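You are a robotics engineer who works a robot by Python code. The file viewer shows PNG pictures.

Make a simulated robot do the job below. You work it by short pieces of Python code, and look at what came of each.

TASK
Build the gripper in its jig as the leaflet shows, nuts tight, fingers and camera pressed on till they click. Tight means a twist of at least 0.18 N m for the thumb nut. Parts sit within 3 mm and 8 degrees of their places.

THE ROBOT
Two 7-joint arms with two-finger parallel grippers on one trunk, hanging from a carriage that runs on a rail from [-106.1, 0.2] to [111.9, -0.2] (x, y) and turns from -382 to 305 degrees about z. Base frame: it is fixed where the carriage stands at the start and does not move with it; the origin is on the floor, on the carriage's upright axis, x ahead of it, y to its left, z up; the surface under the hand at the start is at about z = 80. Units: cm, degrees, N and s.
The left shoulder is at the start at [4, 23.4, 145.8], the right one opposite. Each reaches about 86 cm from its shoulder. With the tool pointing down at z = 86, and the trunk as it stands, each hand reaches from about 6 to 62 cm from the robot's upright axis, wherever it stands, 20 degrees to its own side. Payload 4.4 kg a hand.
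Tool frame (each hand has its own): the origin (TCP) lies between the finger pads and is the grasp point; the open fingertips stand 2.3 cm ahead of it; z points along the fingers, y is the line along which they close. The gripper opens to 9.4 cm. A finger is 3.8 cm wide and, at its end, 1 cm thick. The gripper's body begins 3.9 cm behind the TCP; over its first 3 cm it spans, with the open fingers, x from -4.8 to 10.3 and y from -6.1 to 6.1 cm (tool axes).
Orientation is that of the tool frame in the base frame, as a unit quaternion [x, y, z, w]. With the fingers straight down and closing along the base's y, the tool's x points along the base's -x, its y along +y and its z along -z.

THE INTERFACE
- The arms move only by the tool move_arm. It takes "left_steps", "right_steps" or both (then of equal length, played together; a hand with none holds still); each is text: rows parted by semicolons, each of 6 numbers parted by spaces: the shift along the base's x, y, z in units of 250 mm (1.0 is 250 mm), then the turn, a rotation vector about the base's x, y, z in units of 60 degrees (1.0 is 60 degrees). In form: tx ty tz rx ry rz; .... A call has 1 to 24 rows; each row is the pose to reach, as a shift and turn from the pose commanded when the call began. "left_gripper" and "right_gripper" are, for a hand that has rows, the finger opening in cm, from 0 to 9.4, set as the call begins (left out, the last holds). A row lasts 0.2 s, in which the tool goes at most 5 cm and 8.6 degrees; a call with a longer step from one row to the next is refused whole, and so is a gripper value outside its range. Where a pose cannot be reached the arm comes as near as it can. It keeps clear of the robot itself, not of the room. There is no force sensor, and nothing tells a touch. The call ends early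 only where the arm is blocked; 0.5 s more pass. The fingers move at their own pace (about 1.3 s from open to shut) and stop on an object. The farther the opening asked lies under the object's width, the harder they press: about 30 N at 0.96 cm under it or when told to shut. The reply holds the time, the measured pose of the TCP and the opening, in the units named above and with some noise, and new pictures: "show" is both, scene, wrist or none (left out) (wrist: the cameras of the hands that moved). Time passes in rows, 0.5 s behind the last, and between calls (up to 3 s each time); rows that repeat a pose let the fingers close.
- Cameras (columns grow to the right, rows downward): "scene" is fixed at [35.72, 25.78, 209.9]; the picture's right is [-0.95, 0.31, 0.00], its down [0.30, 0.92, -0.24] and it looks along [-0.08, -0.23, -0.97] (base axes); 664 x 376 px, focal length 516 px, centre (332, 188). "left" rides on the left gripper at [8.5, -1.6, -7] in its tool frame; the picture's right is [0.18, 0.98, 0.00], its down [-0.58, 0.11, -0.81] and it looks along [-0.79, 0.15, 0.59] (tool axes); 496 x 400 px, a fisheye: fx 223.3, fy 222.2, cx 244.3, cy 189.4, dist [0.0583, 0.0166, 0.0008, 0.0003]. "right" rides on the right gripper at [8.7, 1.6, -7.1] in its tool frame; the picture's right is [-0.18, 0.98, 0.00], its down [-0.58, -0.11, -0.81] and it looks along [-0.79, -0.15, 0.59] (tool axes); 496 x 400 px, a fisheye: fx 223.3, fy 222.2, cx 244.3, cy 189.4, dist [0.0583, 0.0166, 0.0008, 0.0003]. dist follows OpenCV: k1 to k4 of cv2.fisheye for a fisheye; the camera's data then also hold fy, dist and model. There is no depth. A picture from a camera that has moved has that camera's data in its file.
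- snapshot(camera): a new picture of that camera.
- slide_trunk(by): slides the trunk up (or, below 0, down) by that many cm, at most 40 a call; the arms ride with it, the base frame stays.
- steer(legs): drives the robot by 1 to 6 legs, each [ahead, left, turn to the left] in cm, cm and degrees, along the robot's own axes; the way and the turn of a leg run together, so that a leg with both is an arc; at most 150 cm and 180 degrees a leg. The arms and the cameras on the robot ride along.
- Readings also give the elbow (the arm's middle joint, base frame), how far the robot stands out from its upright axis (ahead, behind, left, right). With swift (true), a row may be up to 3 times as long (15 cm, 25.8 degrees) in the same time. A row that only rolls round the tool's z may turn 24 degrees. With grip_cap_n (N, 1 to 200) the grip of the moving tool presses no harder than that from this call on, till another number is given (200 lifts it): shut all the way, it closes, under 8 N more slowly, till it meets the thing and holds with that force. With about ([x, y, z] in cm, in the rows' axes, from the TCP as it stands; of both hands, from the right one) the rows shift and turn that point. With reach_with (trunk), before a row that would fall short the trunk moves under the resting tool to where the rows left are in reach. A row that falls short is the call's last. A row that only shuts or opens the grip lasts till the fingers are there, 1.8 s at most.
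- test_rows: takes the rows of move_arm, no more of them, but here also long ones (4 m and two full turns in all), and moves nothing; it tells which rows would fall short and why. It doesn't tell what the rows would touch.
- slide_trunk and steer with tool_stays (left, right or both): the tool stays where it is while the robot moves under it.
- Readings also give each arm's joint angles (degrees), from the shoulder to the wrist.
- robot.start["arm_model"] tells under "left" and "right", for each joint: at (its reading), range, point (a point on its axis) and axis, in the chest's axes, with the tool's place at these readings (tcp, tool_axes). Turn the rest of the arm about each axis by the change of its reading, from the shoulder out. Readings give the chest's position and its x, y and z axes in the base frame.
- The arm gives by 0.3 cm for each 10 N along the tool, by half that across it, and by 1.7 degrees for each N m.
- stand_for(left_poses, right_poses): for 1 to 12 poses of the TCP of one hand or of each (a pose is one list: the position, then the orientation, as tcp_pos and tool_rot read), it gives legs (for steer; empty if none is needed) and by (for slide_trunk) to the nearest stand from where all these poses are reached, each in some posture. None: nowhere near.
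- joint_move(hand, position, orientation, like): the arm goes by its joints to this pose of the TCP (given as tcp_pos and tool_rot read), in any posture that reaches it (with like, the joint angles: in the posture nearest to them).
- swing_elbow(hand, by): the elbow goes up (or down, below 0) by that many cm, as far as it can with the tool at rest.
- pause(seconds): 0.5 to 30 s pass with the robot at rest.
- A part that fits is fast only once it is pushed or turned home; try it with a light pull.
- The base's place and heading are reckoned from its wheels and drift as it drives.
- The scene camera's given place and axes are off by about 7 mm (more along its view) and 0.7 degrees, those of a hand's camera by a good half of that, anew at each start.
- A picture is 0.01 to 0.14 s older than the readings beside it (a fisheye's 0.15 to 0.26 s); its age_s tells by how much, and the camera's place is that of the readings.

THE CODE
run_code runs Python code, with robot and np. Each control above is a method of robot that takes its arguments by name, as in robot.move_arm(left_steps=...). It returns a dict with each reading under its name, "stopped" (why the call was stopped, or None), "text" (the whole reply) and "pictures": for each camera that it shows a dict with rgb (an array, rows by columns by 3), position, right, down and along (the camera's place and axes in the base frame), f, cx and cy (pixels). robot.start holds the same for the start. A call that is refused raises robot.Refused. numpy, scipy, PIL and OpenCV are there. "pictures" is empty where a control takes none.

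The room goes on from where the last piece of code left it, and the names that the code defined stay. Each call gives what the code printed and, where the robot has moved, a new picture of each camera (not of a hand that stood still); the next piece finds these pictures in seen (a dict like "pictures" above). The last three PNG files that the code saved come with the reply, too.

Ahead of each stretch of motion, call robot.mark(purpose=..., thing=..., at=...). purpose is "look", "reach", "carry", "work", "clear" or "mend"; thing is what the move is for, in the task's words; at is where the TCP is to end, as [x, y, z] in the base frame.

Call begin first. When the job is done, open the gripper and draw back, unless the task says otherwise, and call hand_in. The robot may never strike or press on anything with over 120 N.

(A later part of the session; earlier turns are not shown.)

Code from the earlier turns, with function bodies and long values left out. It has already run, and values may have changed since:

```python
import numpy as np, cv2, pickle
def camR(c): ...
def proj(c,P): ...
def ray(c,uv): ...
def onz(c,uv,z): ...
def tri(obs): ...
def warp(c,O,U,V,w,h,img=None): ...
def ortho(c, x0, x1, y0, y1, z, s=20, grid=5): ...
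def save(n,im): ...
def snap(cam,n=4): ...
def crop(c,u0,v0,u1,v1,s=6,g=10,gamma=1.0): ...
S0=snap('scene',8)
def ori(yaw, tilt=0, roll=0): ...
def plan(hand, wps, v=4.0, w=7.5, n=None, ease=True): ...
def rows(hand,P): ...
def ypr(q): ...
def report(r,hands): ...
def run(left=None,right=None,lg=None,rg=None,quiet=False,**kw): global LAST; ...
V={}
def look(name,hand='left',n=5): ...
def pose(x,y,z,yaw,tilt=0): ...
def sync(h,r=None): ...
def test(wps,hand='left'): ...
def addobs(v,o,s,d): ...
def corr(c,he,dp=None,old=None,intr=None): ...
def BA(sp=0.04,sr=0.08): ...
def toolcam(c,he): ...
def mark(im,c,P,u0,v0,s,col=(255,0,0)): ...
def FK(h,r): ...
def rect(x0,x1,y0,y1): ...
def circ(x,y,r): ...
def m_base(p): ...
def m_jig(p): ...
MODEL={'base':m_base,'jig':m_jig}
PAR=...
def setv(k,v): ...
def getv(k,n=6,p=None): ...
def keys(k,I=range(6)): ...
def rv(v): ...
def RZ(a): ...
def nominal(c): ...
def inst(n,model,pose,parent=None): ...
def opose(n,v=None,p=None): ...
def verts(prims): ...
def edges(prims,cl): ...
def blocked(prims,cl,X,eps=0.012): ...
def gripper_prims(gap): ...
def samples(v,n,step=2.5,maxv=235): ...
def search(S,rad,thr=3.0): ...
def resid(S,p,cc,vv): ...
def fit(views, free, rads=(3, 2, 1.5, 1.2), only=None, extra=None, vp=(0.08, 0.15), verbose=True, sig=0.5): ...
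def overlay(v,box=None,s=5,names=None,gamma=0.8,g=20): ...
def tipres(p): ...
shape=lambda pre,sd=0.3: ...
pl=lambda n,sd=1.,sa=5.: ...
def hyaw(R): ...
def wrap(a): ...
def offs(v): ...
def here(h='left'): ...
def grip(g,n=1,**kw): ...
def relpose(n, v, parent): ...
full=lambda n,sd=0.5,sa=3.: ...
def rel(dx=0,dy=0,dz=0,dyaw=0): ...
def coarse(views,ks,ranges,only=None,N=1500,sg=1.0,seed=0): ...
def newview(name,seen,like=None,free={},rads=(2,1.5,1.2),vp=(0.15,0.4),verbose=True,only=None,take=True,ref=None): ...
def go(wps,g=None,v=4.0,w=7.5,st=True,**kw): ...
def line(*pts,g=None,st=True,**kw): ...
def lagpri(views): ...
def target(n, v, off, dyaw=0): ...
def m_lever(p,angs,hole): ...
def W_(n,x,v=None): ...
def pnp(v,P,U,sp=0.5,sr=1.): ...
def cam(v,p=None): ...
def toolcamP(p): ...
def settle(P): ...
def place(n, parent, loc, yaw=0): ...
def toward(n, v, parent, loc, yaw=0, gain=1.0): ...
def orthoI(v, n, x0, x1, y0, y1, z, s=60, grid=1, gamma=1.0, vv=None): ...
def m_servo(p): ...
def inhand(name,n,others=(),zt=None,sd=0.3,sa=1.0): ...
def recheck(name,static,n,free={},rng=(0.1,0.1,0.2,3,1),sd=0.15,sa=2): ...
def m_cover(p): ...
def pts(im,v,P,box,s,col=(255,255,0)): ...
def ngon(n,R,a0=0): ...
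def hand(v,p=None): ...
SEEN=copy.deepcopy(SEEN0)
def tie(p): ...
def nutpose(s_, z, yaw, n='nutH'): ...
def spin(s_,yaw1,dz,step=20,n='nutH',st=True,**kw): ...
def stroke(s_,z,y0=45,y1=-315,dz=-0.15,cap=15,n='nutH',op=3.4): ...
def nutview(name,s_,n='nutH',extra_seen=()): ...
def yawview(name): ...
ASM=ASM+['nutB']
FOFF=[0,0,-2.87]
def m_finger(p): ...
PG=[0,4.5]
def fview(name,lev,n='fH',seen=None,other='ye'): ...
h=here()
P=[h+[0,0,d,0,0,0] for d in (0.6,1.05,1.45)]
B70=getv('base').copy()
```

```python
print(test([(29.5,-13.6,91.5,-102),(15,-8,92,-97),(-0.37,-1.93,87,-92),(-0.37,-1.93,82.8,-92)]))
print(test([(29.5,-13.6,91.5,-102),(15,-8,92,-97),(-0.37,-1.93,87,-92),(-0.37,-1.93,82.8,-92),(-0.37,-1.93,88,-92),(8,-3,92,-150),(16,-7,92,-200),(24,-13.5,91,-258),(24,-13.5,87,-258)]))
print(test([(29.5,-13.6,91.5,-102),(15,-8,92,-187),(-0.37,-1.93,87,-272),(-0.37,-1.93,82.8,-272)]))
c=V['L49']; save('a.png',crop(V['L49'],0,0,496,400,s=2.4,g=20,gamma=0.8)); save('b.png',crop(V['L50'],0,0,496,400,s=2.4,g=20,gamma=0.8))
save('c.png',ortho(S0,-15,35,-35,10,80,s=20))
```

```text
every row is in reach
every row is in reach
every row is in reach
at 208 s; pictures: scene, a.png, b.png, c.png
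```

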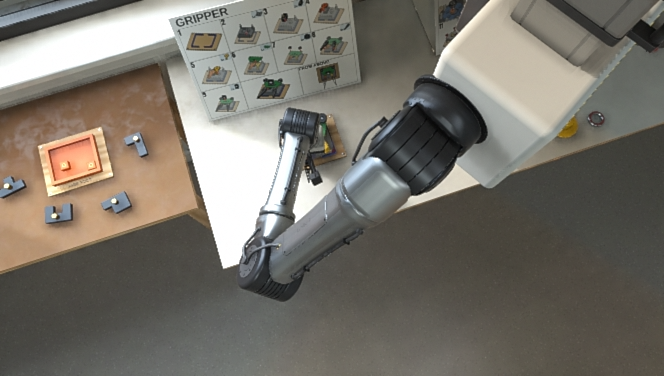

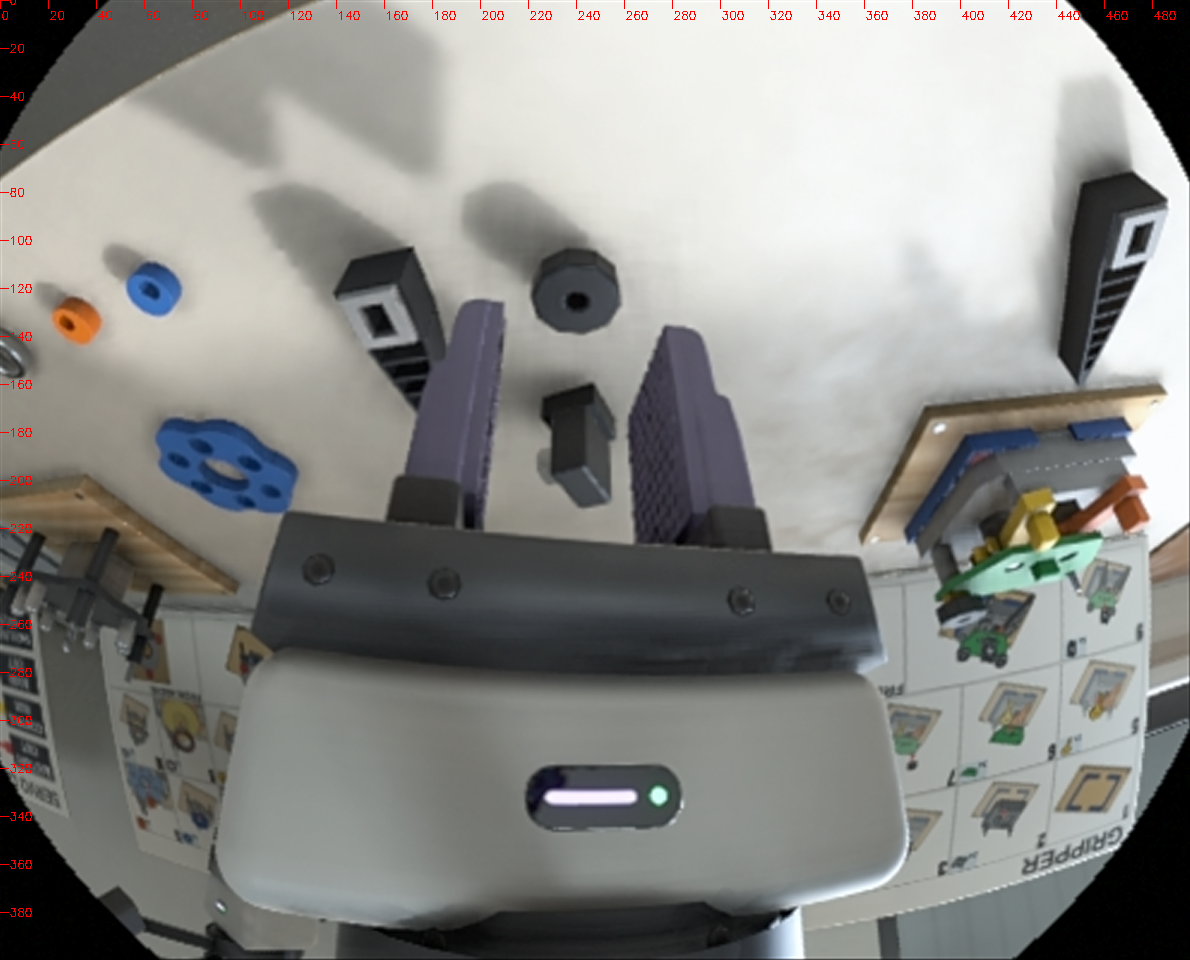

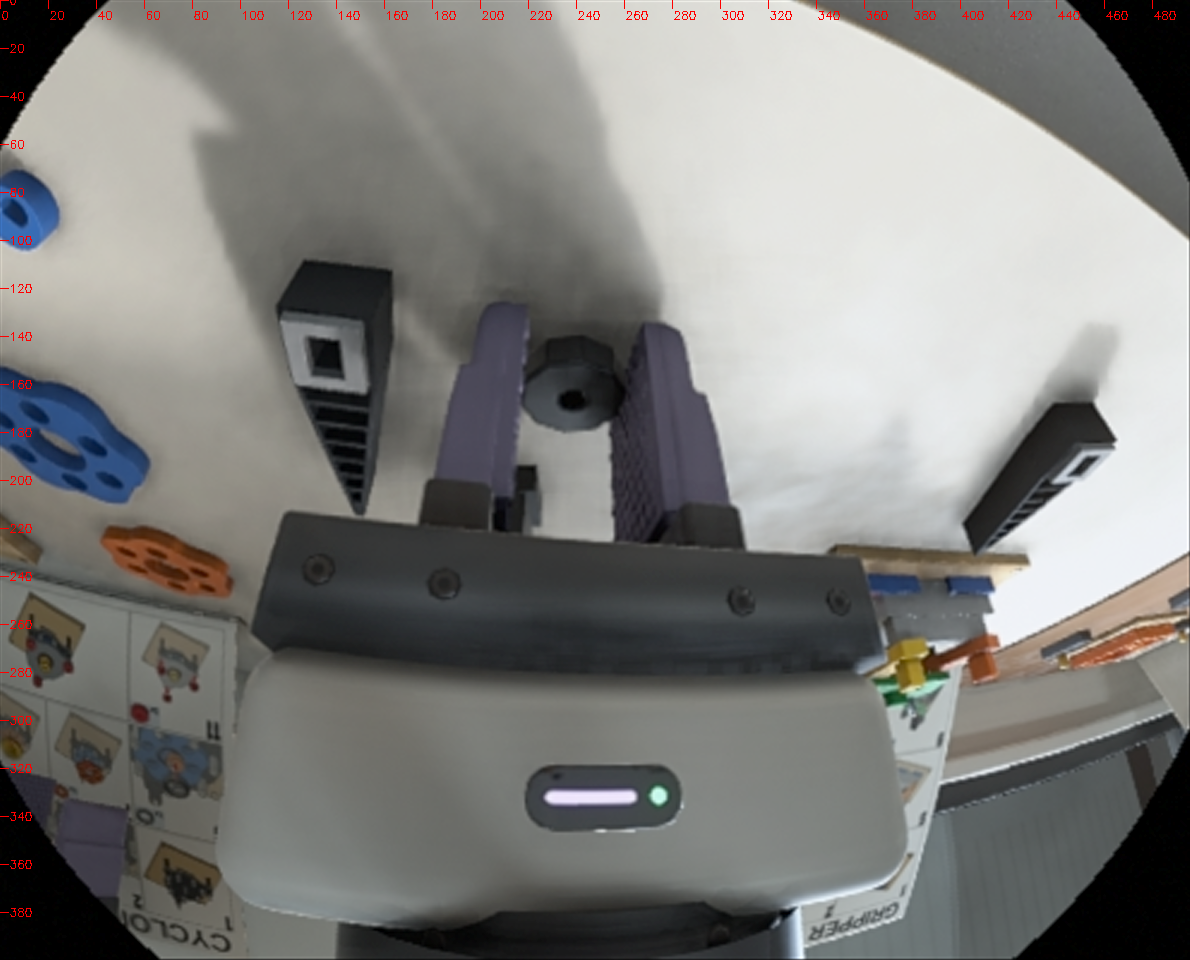

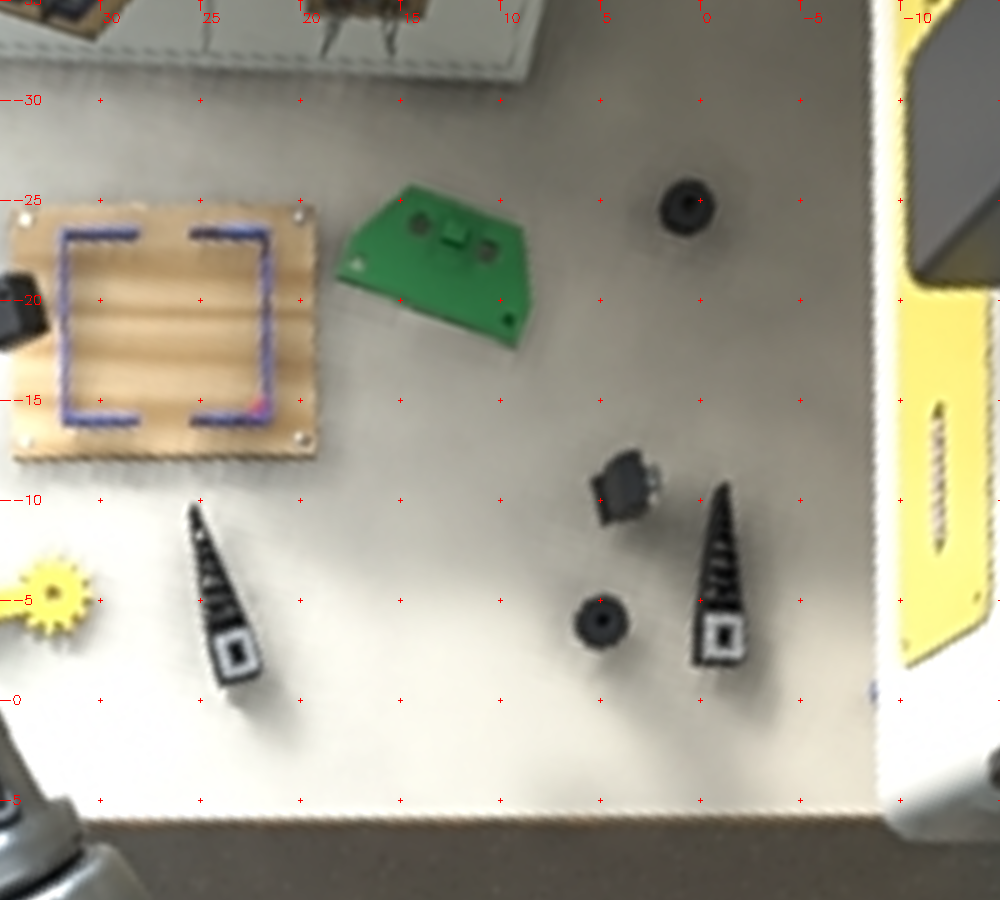

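```python
h=here(); seat=h.copy(); seat[2]=87.88
robot.mark(purpose='clear',thing='first finger',at=[float(h[0]),float(h[1]),91.2])
line(h+[0,0,-0.35,0,0,0],seat,st=False)
grip(3.7)
inst('f1','finger',[0,4.5,0.76,0,0,0],'or')
t=target('f20',None,FOFF,90); t[3]-=PAR['yo.0']
robot.mark(purpose='reach',thing='second finger',at=[float(x) for x in t[:3]])
go([(h[0],h[1],89.8,h[3]),(h[0]-1.5,h[1]+0.5,91.3,h[3]+0.5),(8,-4.5,90,t[3]-2),(t[0],t[1],86.0,t[3])])
newview('L72',['f20'],vp=(0.08,0.2),free=pl('f20',0.3,1.5))
print(offs('L72'))
save('a.png',overlay('L72',(150,70,330,240),6))
```

```text
left t 208.7 tcp [29.57, -13.77, 88.02] err [ 0.01 -0.16  0.14] rot err [ 0.07 -0.09  0.23] gap 2.13 j [12.0, 48.5, -59.6, 116.2, 34.0, -79.4, 18.5] elbow [43.8, 14.58, 112.84] chest z 138.71 stopped None
left t 209.7 tcp [29.66, -13.6, 87.96] err [0.1  0.01 0.08] rot err [ 0.07 -0.09  0.23] gap 3.75 j [12.0, 48.5, -59.7, 116.1, 33.9, -79.2, 18.4] elbow [43.91, 14.32, 112.78] chest z 138.7 stopped None
left t 212.2 tcp [-0.13, -1.97, 85.95] err [ 0.24 -0.04 -0.05] rot err [ 0.23 -0.41 -0.25] gap 3.75 j [-8.5, 23.2, -80.5, 117.2, -4.7, -93.4, 49.3] elbow [25.66, 17.68, 103.72] chest z 138.84 stopped None
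f20.0=-0.405(0.079) f20.1=-1.867(0.082) f20.5=178.351(0.234)
L72 [ 0.002 -0.005  0.018 -0.056 -0.056  0.001] n 139 mad 0.18
[ 0.143 -0.006  0.012  0.509]
at 212 s; pictures: scene, left, a.png
```

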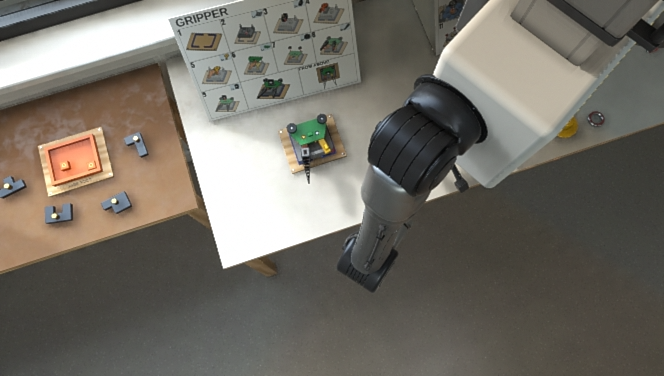

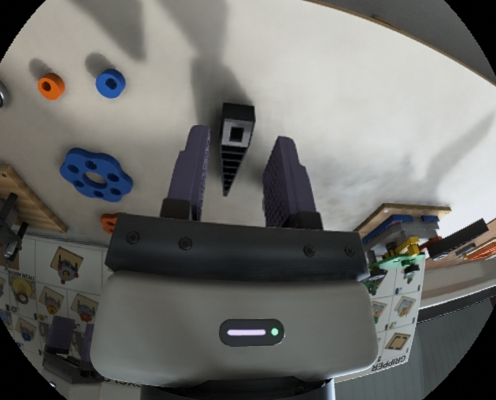

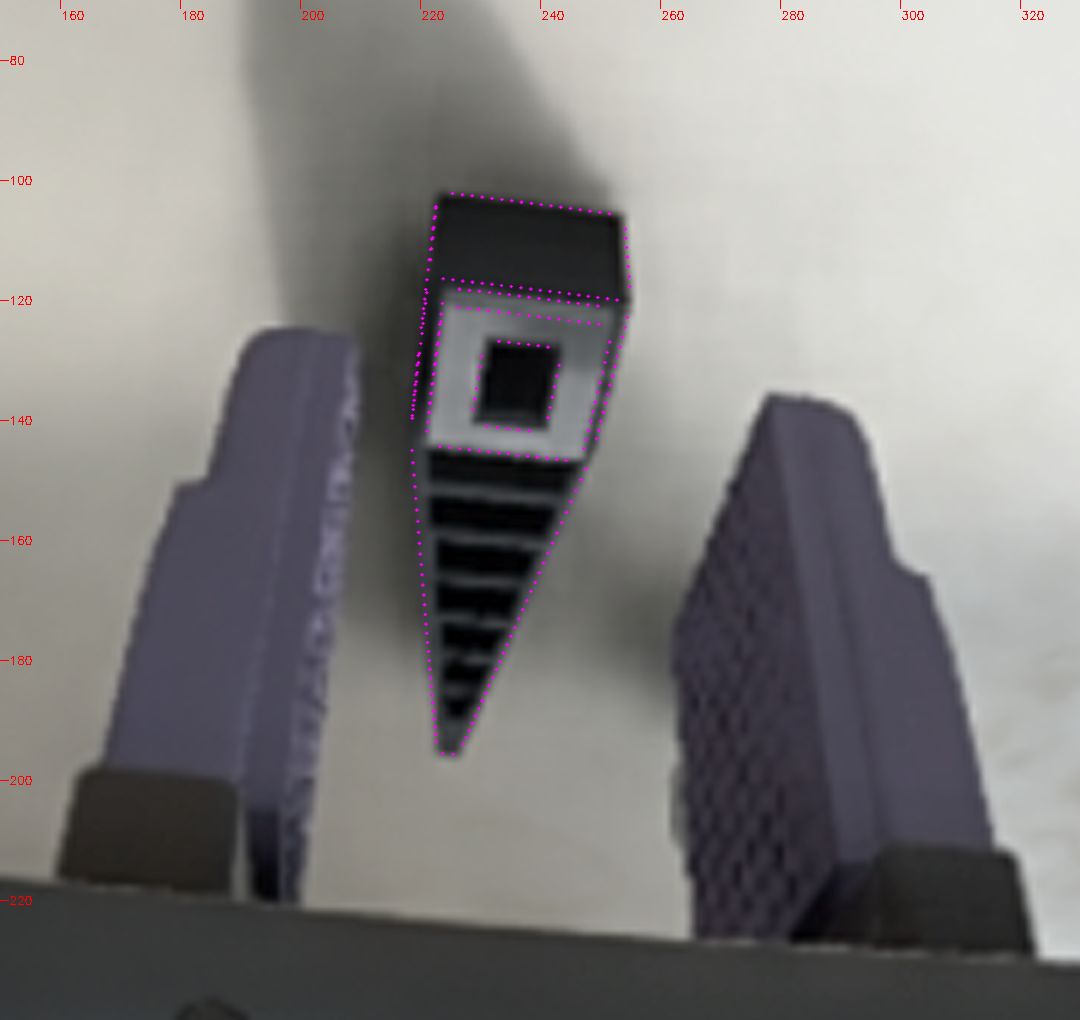

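```python
t=target('f20',None,FOFF,91.15); t[3]-=PAR['yo.0']; t[0]-=0.07
robot.mark(purpose='reach',thing='second finger',at=[float(x) for x in t[:3]])
go([t[:4]],v=1.8,st=False)
grip(0)
look('L73'); hand('L73')
inst('fG','finger',relpose('f20','L73','hand'),'hand'); print(getv('fG'))
inhand('L73','fG'); print(getv('fG'),offs('L73'))
save('a.png',overlay('L73',(170,110,310,240),7))
```

```text
left t 213.0 tcp [-0.53, -1.96, 83.07] err [-0.05 -0.09  0.3 ] rot err [ 0.32 -0.33  0.14] gap 3.75 j [-9.1, 22.5, -79.7, 111.5, -5.1, -88.1, 50.5] elbow [25.1, 17.94, 103.38] chest z 138.84 stopped None
left t 214.0 tcp [-0.51, -1.98, 83.08] err [-0.03 -0.11  0.31] rot err [ 0.32 -0.33  0.14] gap 2.14 j [-9.1, 22.5, -79.7, 111.5, -5.1, -88.1, 50.5] elbow [25.1, 17.94, 103.38] chest z 138.84 stopped None
[ -0.001   0.107  -3.036  -0.286  -0.265 -91.254]
fG.0=0.136(0.043) fG.1=-0.008(0.025) fG.2=-2.986(0.041) fG.3=-0.345(0.669) fG.4=0.421(0.405) fG.5=-91.101(0.356)
L73 [ 0.  0.  0. -0. -0.  0.] n 82 mad 0.21
on table [ -0.521  -2.003   0.049   0.687   0.055 178.507]
[  0.136  -0.008  -2.986  -0.345   0.421 -91.101] [-0.052 -0.015  0.166  0.876]
at 214 s; pictures: scene, left, a.png
```

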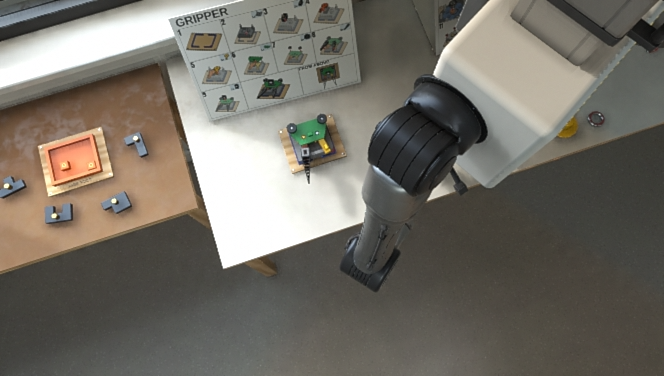

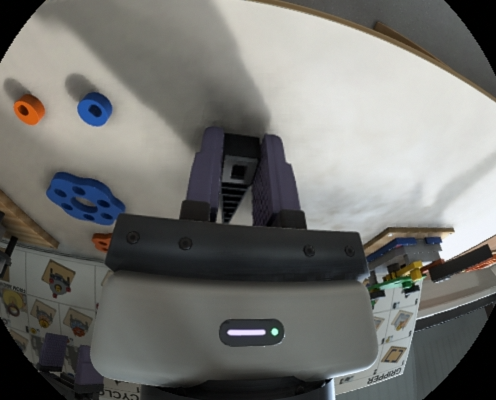

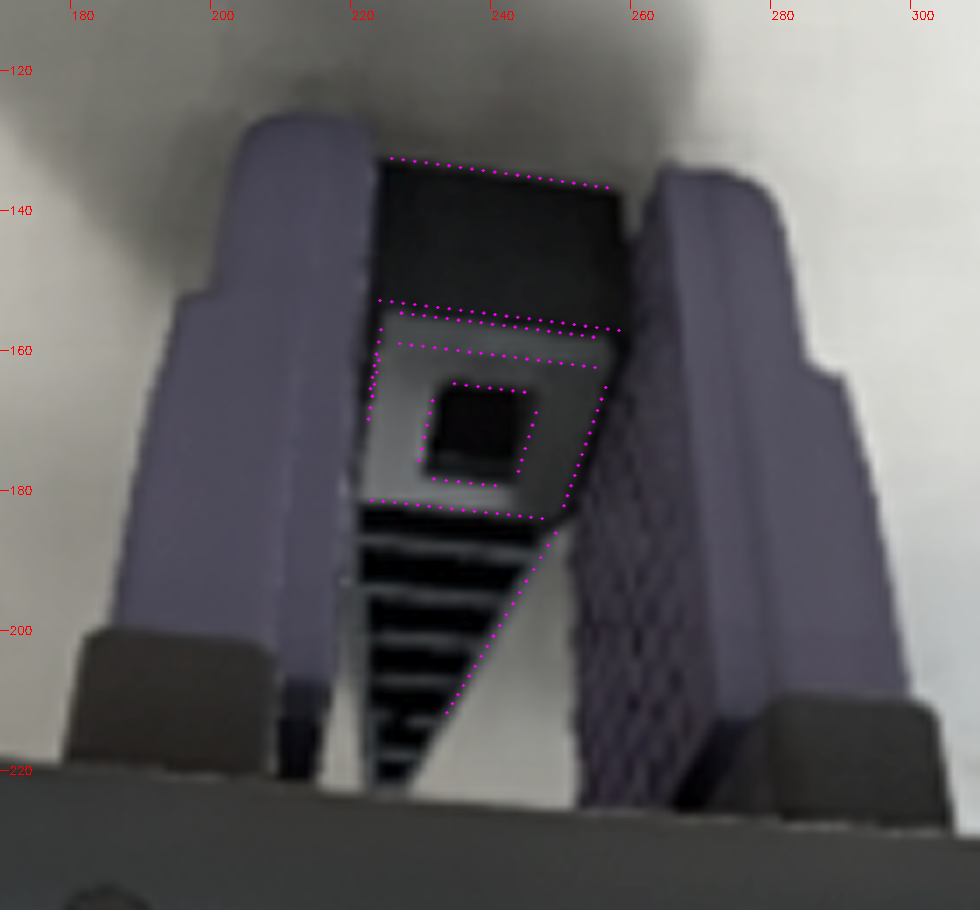

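```python
PAR['ye.5']=12.1
t=place('fG','ye',[0,4.5,2.75],0); t[3]=-360+t[3] if t[3]>0 else t[3]; t[3]-=PAR['yo.0']; print(t)
h=here()
robot.mark(purpose='carry',thing='second finger',at=[float(x) for x in t[:3]])
go([(h[0],h[1],85.5,h[3]),(3,-2.5,90,h[3]-28),(14,-7,92.3,-190),(t[0]-0.5,t[1]+0.3,91.6,t[3]+3),t[:4]])
ASM2=ASM+['f1']
newview('L74',ASM2+['fG'],vp=(0.3,0.5),free={**pl('base',0.05,0.2),'ye.5':1.,'or.5':1.})
print(relpose('fG','L74','ye')-(PG+[0,0,0,0]),offs('L74'))
save('a.png',overlay('L74',None,None))
```

```text
[  24.197  -13.655   90.005 -258.003    0.       0.   ]
left t 220.0 tcp [24.04, -13.8, 90.07] err [-0.16 -0.14  0.06] rot err [-0.16 -0.02  0.18] gap 2.14 j [54.9, 44.7, -115.4, 122.2, 37.6, -67.2, -101.9] elbow [49.47, -0.19, 121.21] chest z 138.83 stopped None
base.0=0.040(0.014) base.1=-0.087(0.013) base.5=-0.323(0.101) ye.5=11.428(0.134) or.5=-12.069(0.078)
L74 [-0.059 -0.038  0.069 -0.43   0.017 -0.453] n 796 mad 0.20
[-0.281 -0.047  2.877 -0.934 -0.34   0.367] [-0.167 -0.114  0.128  0.515]
at 220 s; pictures: scene, left, a.png
```

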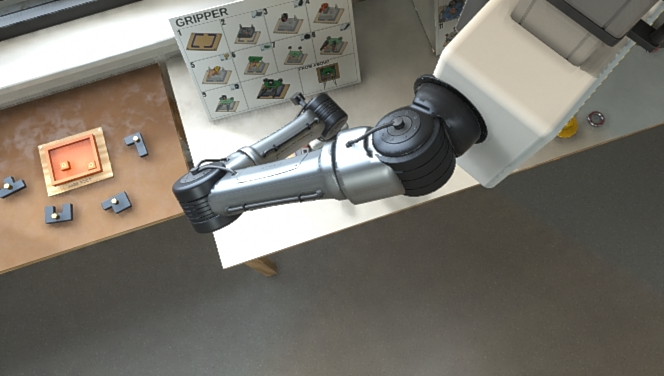

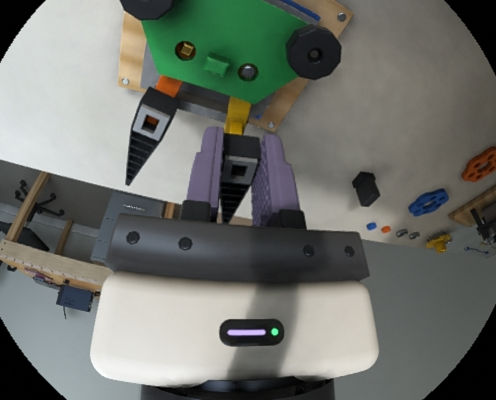

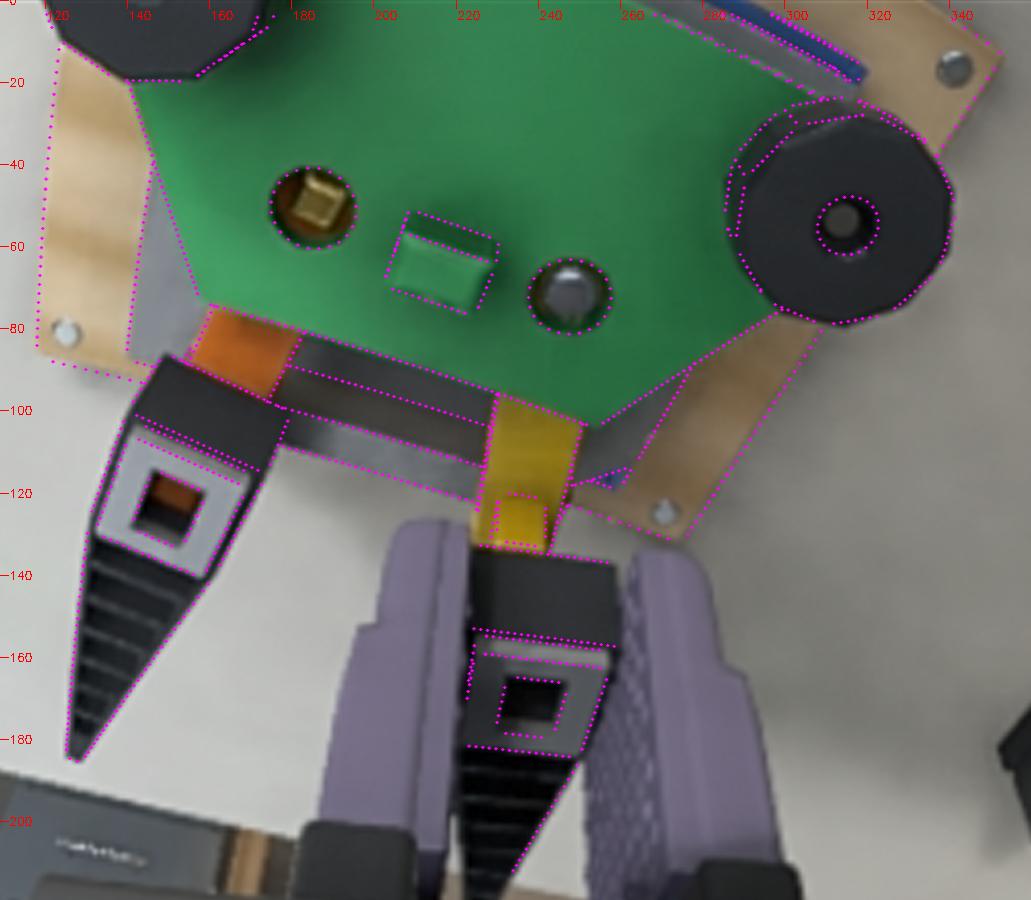

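```python
for it in range(2):
    fit(['L74'],{**pl('base',0.05,0.2),'ye.5':1.,'or.5':1.,**pl('ye',0.03,1.),**full('fG',0.05,0.6),'f1.0':(0,0.03),'f1.1':(4.5,0.03),'f1.2':(0.76,0.2),'f1.3':(0,1),'f1.4':(0,1),'f1.5':(0,1)},vp=(0.3,0.5),rads=(2,1.5,1.2))
print(relpose('fG','L74','ye')-(PG+[0,0,0,0]),offs('L74'))
save('a.png',overlay('L74',(200,85,280,195),9,gamma=0.7))
save('b.png',crop(V['L74'],120,60,280,195,s=7,gamma=0.6))
```

```text
base.0=0.044(0.015) base.1=-0.098(0.013) base.5=-0.318(0.102) ye.5=11.504(0.343) or.5=-12.272(0.216) ye.0=-1.781(0.022) ye.1=-0.392(0.026) fG.0=0.146(0.028) fG.1=0.000(0.018) fG.2=-2.999(0.027) fG.3=-0.247(0.466) fG.4=0.461(0.303) fG.5=-90.393(0.239) f1.0=-0.018(0.019) f1.1=4.495(0.022) f1.2=0.770(0.026) f1.3=0.071(0.236) f1.4=0.185(0.488) f1.5=0.151(0.230)
L74 [-0.051 -0.049  0.069 -0.386  0.034 -0.484] n 795 mad 0.19
base.0=0.044(0.015) base.1=-0.102(0.013) base.5=-0.320(0.102) ye.5=11.600(0.343) or.5=-12.294(0.216) ye.0=-1.775(0.022) ye.1=-0.381(0.027) fG.0=0.153(0.028) fG.1=0.000(0.018) fG.2=-3.010(0.027) fG.3=-0.157(0.468) fG.4=0.560(0.301) fG.5=-90.215(0.230) f1.0=-0.019(0.019) f1.1=4.496(0.022) f1.2=0.769(0.026) f1.3=0.075(0.236) f1.4=0.179(0.489) f1.5=0.162(0.230)
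L74 [-0.05  -0.05   0.067 -0.379  0.033 -0.498] n 794 mad 0.19
[-0.289 -0.038  2.852 -1.025 -0.146  1.033] [-0.158 -0.126  0.126  0.47 ]
at 220 s; pictures: a.png, b.png
```

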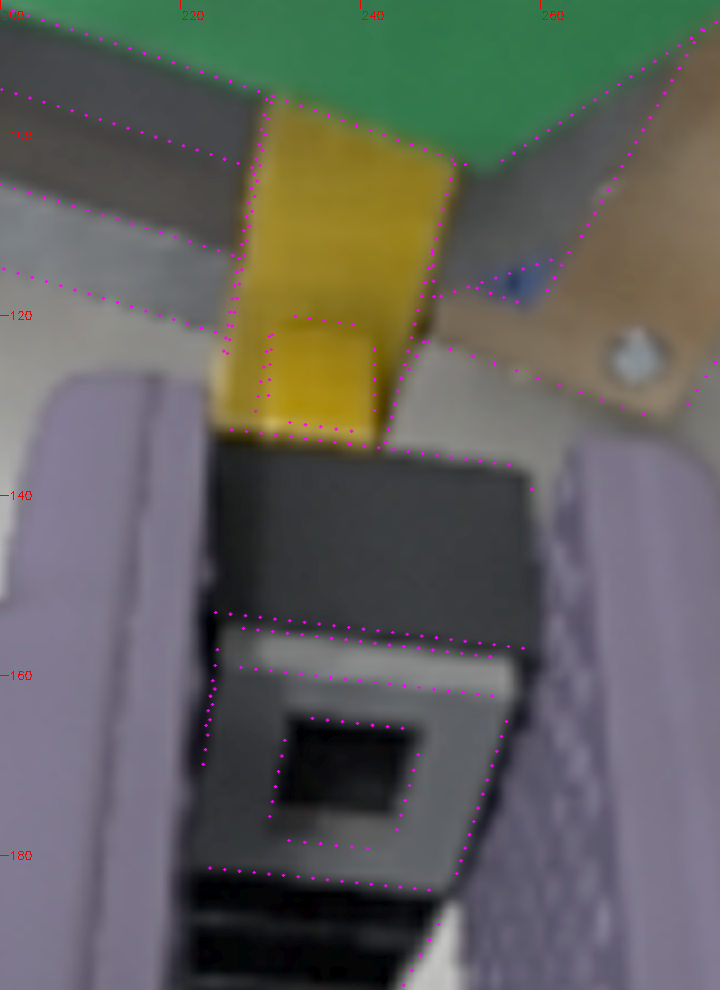

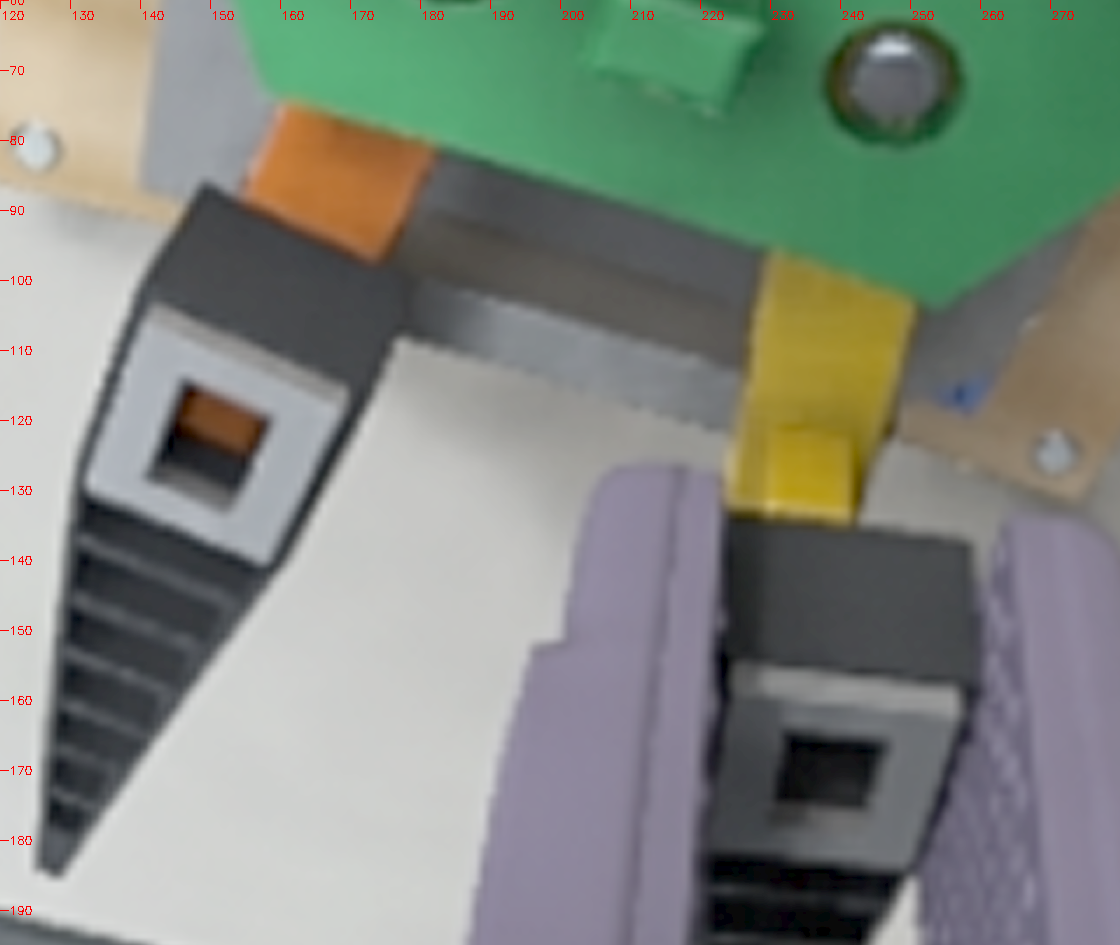

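```python
def gview(name):
    fr=lambda:{'base.0':0.03,'base.1':0.04,'base.5':0.12,'ye.5':0.5,'or.5':0.5}
    newview(name,ASM2+['fG'],vp=(0.3,0.5),free={**fr(),**full('fG',0.03,0.3)},verbose=False)
    fit([name],{**fr(),**full('fG',0.03,0.3)},vp=(0.3,0.5),rads=(1.5,1.2),verbose=False)
    print(name,'on peg',relpose('fG',name,'ye')-(PG+[0,0,0,0]),'in hand',getv('fG'),'offs',offs(name),'base',getv('base')[[0,1,5]],'ye/or',round(PAR['ye.5'],2),round(PAR['or.5'],2))
p=toward('fG','L74','ye',[-0.03,4.5,2.36],0.3); print(p,here())
robot.mark(purpose='carry',thing='second finger',at=[float(x) for x in p[:3]])
line(p)
gview('L75')
save('a.png',overlay('L75',(200,85,280,195),9,gamma=0.7))
```

```text
[  24.441  -13.568   89.514 -258.736    0.       0.   ] [  24.197  -13.655   90.005 -258.003    0.       0.   ]
left t 220.7 tcp [24.4, -13.65, 89.62] err [-0.04 -0.08  0.11] rot err [-0.15 -0.18 -0.07] gap 2.14 j [54.9, 45.0, -115.9, 121.5, 37.4, -66.3, -103.2] elbow [49.82, 0.16, 121.05] chest z 138.83 stopped None
L75 on peg [ 0.226  0.027  2.343 -1.026 -0.182  0.087] in hand [  0.157   0.005  -3.014  -0.109   0.585 -90.241] offs [ 0.068 -0.049  0.114  0.468] base [ 0.037 -0.093 -0.273] ye/or 11.74 -12.24
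at 221 s; pictures: scene, left, a.png
```

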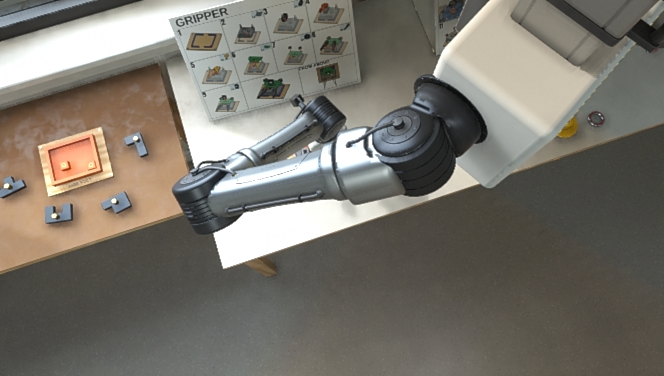

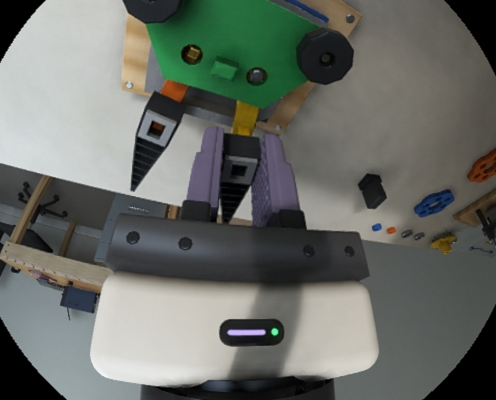

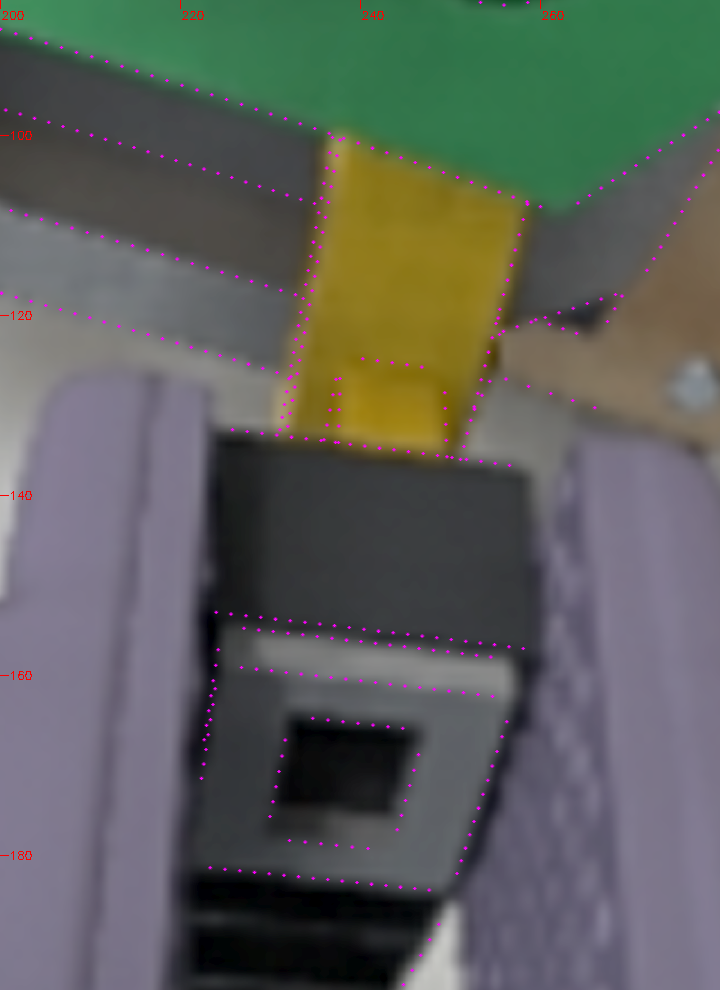

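```python
a=toward('fG','L75','ye',[0.035,4.51,2.3],0.0); b=a+[0,0,-0.25,0,0,0]; c=a+[0,0,-0.5,0,0,0]; print(a-here())
robot.mark(purpose='carry',thing='second finger',at=[float(x) for x in c[:3]])
line(a,b,c)
gview('L76')
save('a.png',overlay('L76',(200,85,280,195),9,gamma=0.7))
```

```text
[-0.184 -0.055 -0.043 -0.087  0.     0.   ]
left t 221.7 tcp [24.32, -13.6, 88.95] err [ 0.06  0.02 -0.02] rot err [-0.15 -0.18  0.02] gap 2.14 j [54.3, 44.5, -115.9, 120.6, 37.0, -65.8, -103.1] elbow [49.42, -0.06, 121.03] chest z 138.82 stopped None
L76 on peg [ 0.001  0.005  2.003 -0.987  0.067  0.199] in hand [  0.158   0.007  -3.017  -0.041   0.586 -90.244] offs [ 0.078 -0.06   0.319  0.376] base [ 0.046 -0.095 -0.236] ye/or 11.41 -12.32
at 222 s; pictures: scene, left, a.png
```

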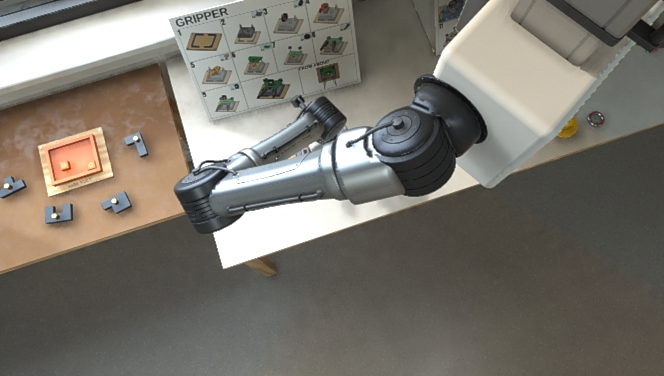

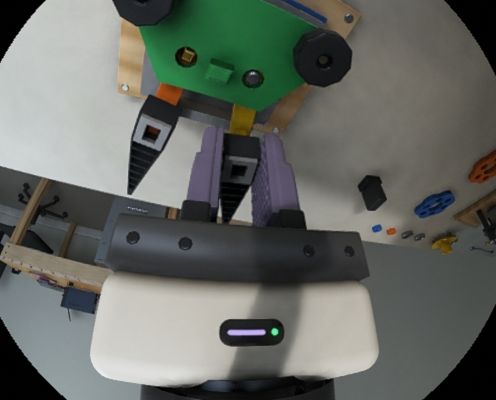

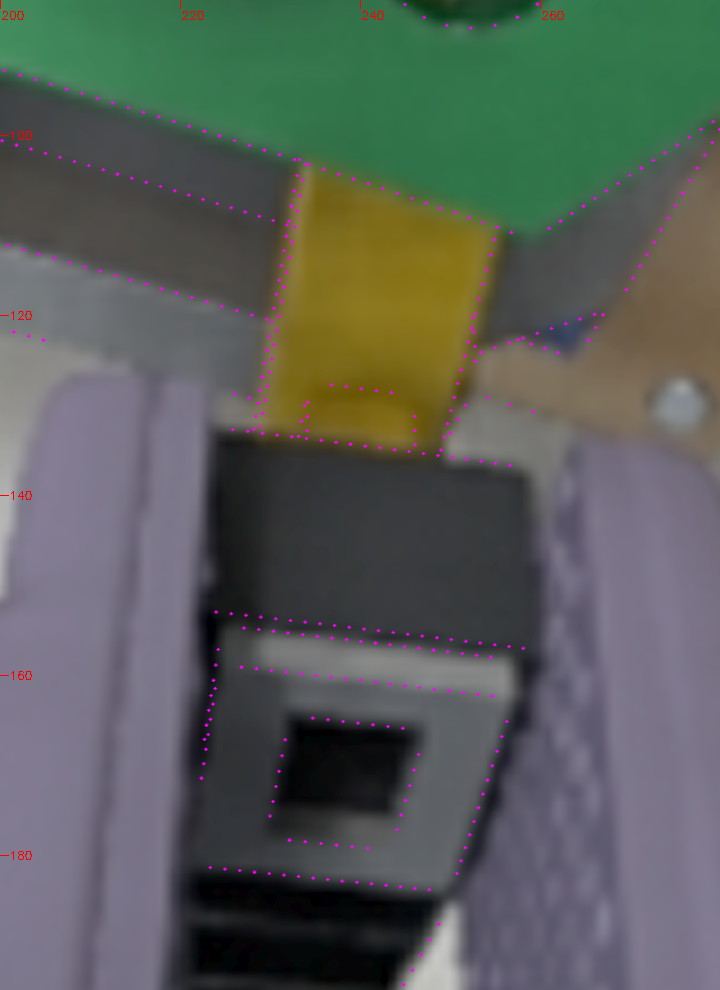

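```python
h=here(); P=[h+[0,0,-d,0,0,0] for d in (0.3,0.6)]
robot.mark(purpose='carry',thing='second finger',at=[float(x) for x in P[-1][:3]])
line(*P)
gview('L77')
```

```text
left t 222.4 tcp [24.26, -13.65, 88.34] err [ 0.   -0.03 -0.03] rot err [-0.13 -0.34  0.02] gap 2.14 j [53.8, 44.1, -116.0, 119.5, 36.7, -65.3, -103.1] elbow [49.3, -0.1, 120.68] chest z 138.83 stopped None
L77 on peg [-0.038  0.031  1.373 -1.034  0.095  0.915] in hand [  0.157   0.009  -3.017   0.035   0.638 -90.257] offs [ 0.083 -0.017  0.29   0.52 ] base [ 0.047 -0.078 -0.155] ye/or 10.74 -12.36
at 222 s; pictures: scene, left
```

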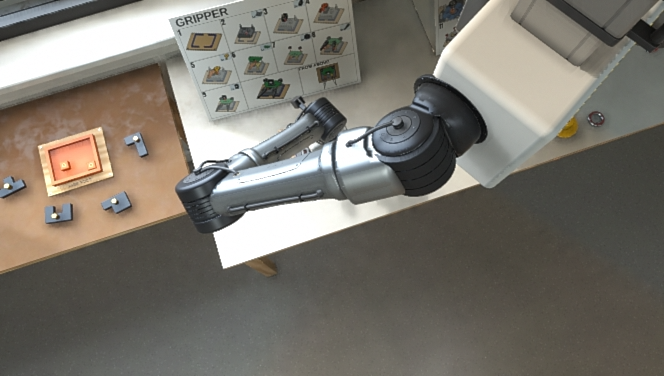

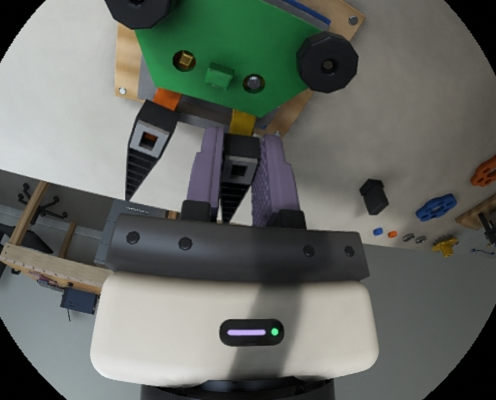

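```python
h=here(); P=[h+[-0.04,-0.01,-d,0,0,0] for d in (0.4,0.75,1.05,1.35,1.6)]
robot.mark(purpose='work',thing='second finger',at=[float(h[0]),float(h[1]),float(h[2]-0.6)])
line(*P)
gview('L78')
save('a.png',overlay('L78',(110,20,370,215),5,gamma=0.7))
```

```text
left t 223.7 tcp [24.21, -13.67, 88.01] err [-0.01 -0.04  1.24] rot err [-0.22 -0.27  0.02] gap 2.14 j [53.2, 43.6, -116.0, 118.7, 36.3, -64.8, -103.1] elbow [49.33, -0.06, 120.53] chest z 138.81 stopped None
L78 on peg [-0.04   0.05   0.739 -1.25   0.325  1.292] in hand [  0.159   0.011  -3.017   0.101   0.689 -90.254] offs [0.168 0.011 1.255 0.452] base [ 0.053 -0.094 -0.189] ye/or 10.33 -12.39
at 224 s; pictures: scene, left, a.png
```

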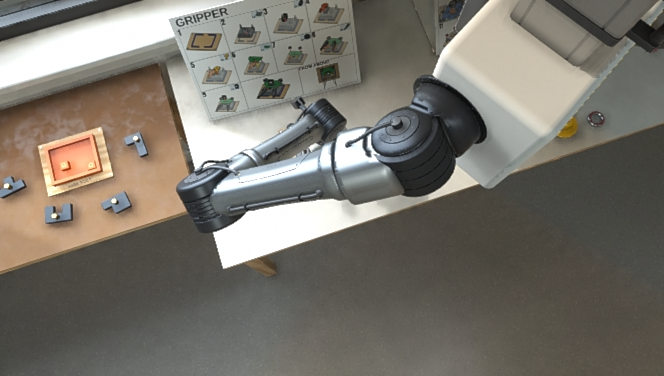

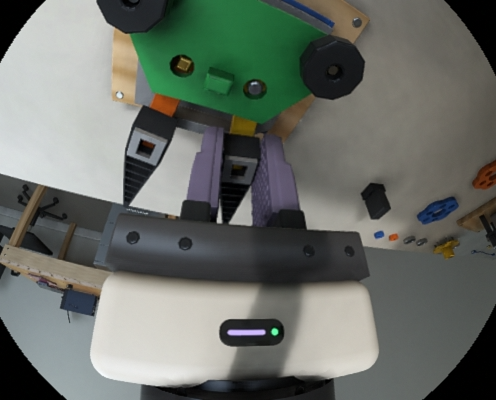

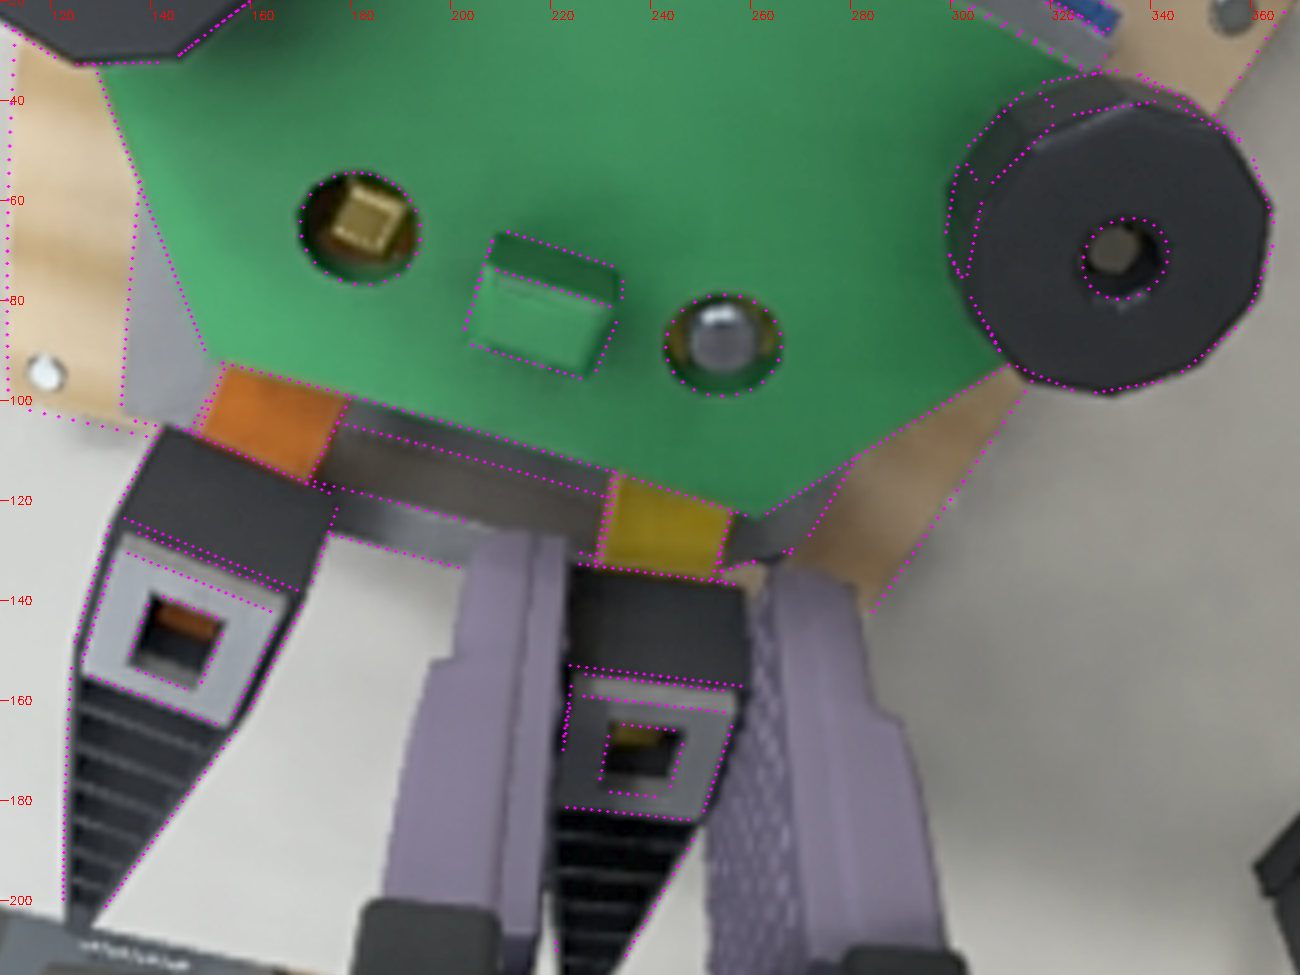

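```python
h=here(); P=[h+np.r_[np.array([-0.12,-0.04])*f,d,0.3*f,0,0] for d,f in ((0.7,0),(1.2,0.6),(1.62,1))]
robot.mark(purpose='work',thing='second finger (light pull check)',at=[float(x) for x in P[-1][:3]])
line(*P)
look('L79'); SEEN['L79']=ASM2+['fG']; hand('L79')
coarse(['L79'],keys('L79',[0,1,2,5]),[0.3,0.3,0.4,1.],only=['jig'])
fit(['L79'],{},vp=(0.2,0.4),only=['jig'])
B78=getv('base').copy()
print(coarse(['L79'],keys('base',[0,1,2,3,4]),[0.1,0.1,0.5,3,3],only=['base','cov','or','f1','nutA','nutB'],N=4000))
for it in range(2): fit(['L79'],{**full('base',0.3,2.),**full('fG',0.03,0.3),'ye.5':1.,'or.5':1.},vp=(0.2,0.4))
print(relpose('fG','L79','ye')-(PG+[0,0,0,0]),offs('L79'))
save('a.png',overlay('L79',(110,20,370,215),5,gamma=0.7))
save('b.png',np.hstack([crop(V[v],205,100,275,190,s=9,gamma=0.6) for v in('L78','L79')]))
```

```text
left t 224.8 tcp [24.2, -13.61, 88.43] err [0.1  0.06 0.04] rot err [ 0.18 -0.15 -0.03] gap 2.14 j [53.8, 43.7, -115.9, 119.2, 37.2, -65.4, -103.2] elbow [49.4, -0.33, 120.72] chest z 138.75 stopped None

L79 [-0.018 -0.059 -0.114 -0.208 -0.083 -0.265] n 124 mad 0.29
(array([-0.095, -0.018,  0.187,  0.573, -0.499]), 1557, 2034)
base.0=-0.064(0.022) base.1=-0.078(0.011) base.2=1.001(0.020) base.3=0.881(0.231) base.4=-0.165(0.267) base.5=-0.050(0.132) fG.0=0.161(0.020) fG.1=0.011(0.012) fG.2=-3.013(0.019) fG.3=0.115(0.272) fG.4=0.718(0.225) fG.5=-90.278(0.197) ye.5=10.827(0.200) or.5=-12.318(0.072)
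L79 [-0.013 -0.065 -0.109 -0.171 -0.051 -0.269] n 825 mad 0.21
base.0=-0.066(0.022) base.1=-0.078(0.011) base.2=0.999(0.020) base.3=0.884(0.229) base.4=-0.181(0.263) base.5=-0.050(0.132) fG.0=0.160(0.020) fG.1=0.011(0.012) fG.2=-3.012(0.019) fG.3=0.127(0.272) fG.4=0.731(0.225) fG.5=-90.287(0.197) ye.5=10.863(0.200) or.5=-12.313(0.072)
L79 [-0.018 -0.066 -0.112 -0.169 -0.067 -0.265] n 826 mad 0.21
[-0.033  0.064  0.815 -1.549  0.2    0.903] [ 0.088 -0.036 -0.086  0.464]
at 225 s; pictures: scene, left, a.png, b.png
```

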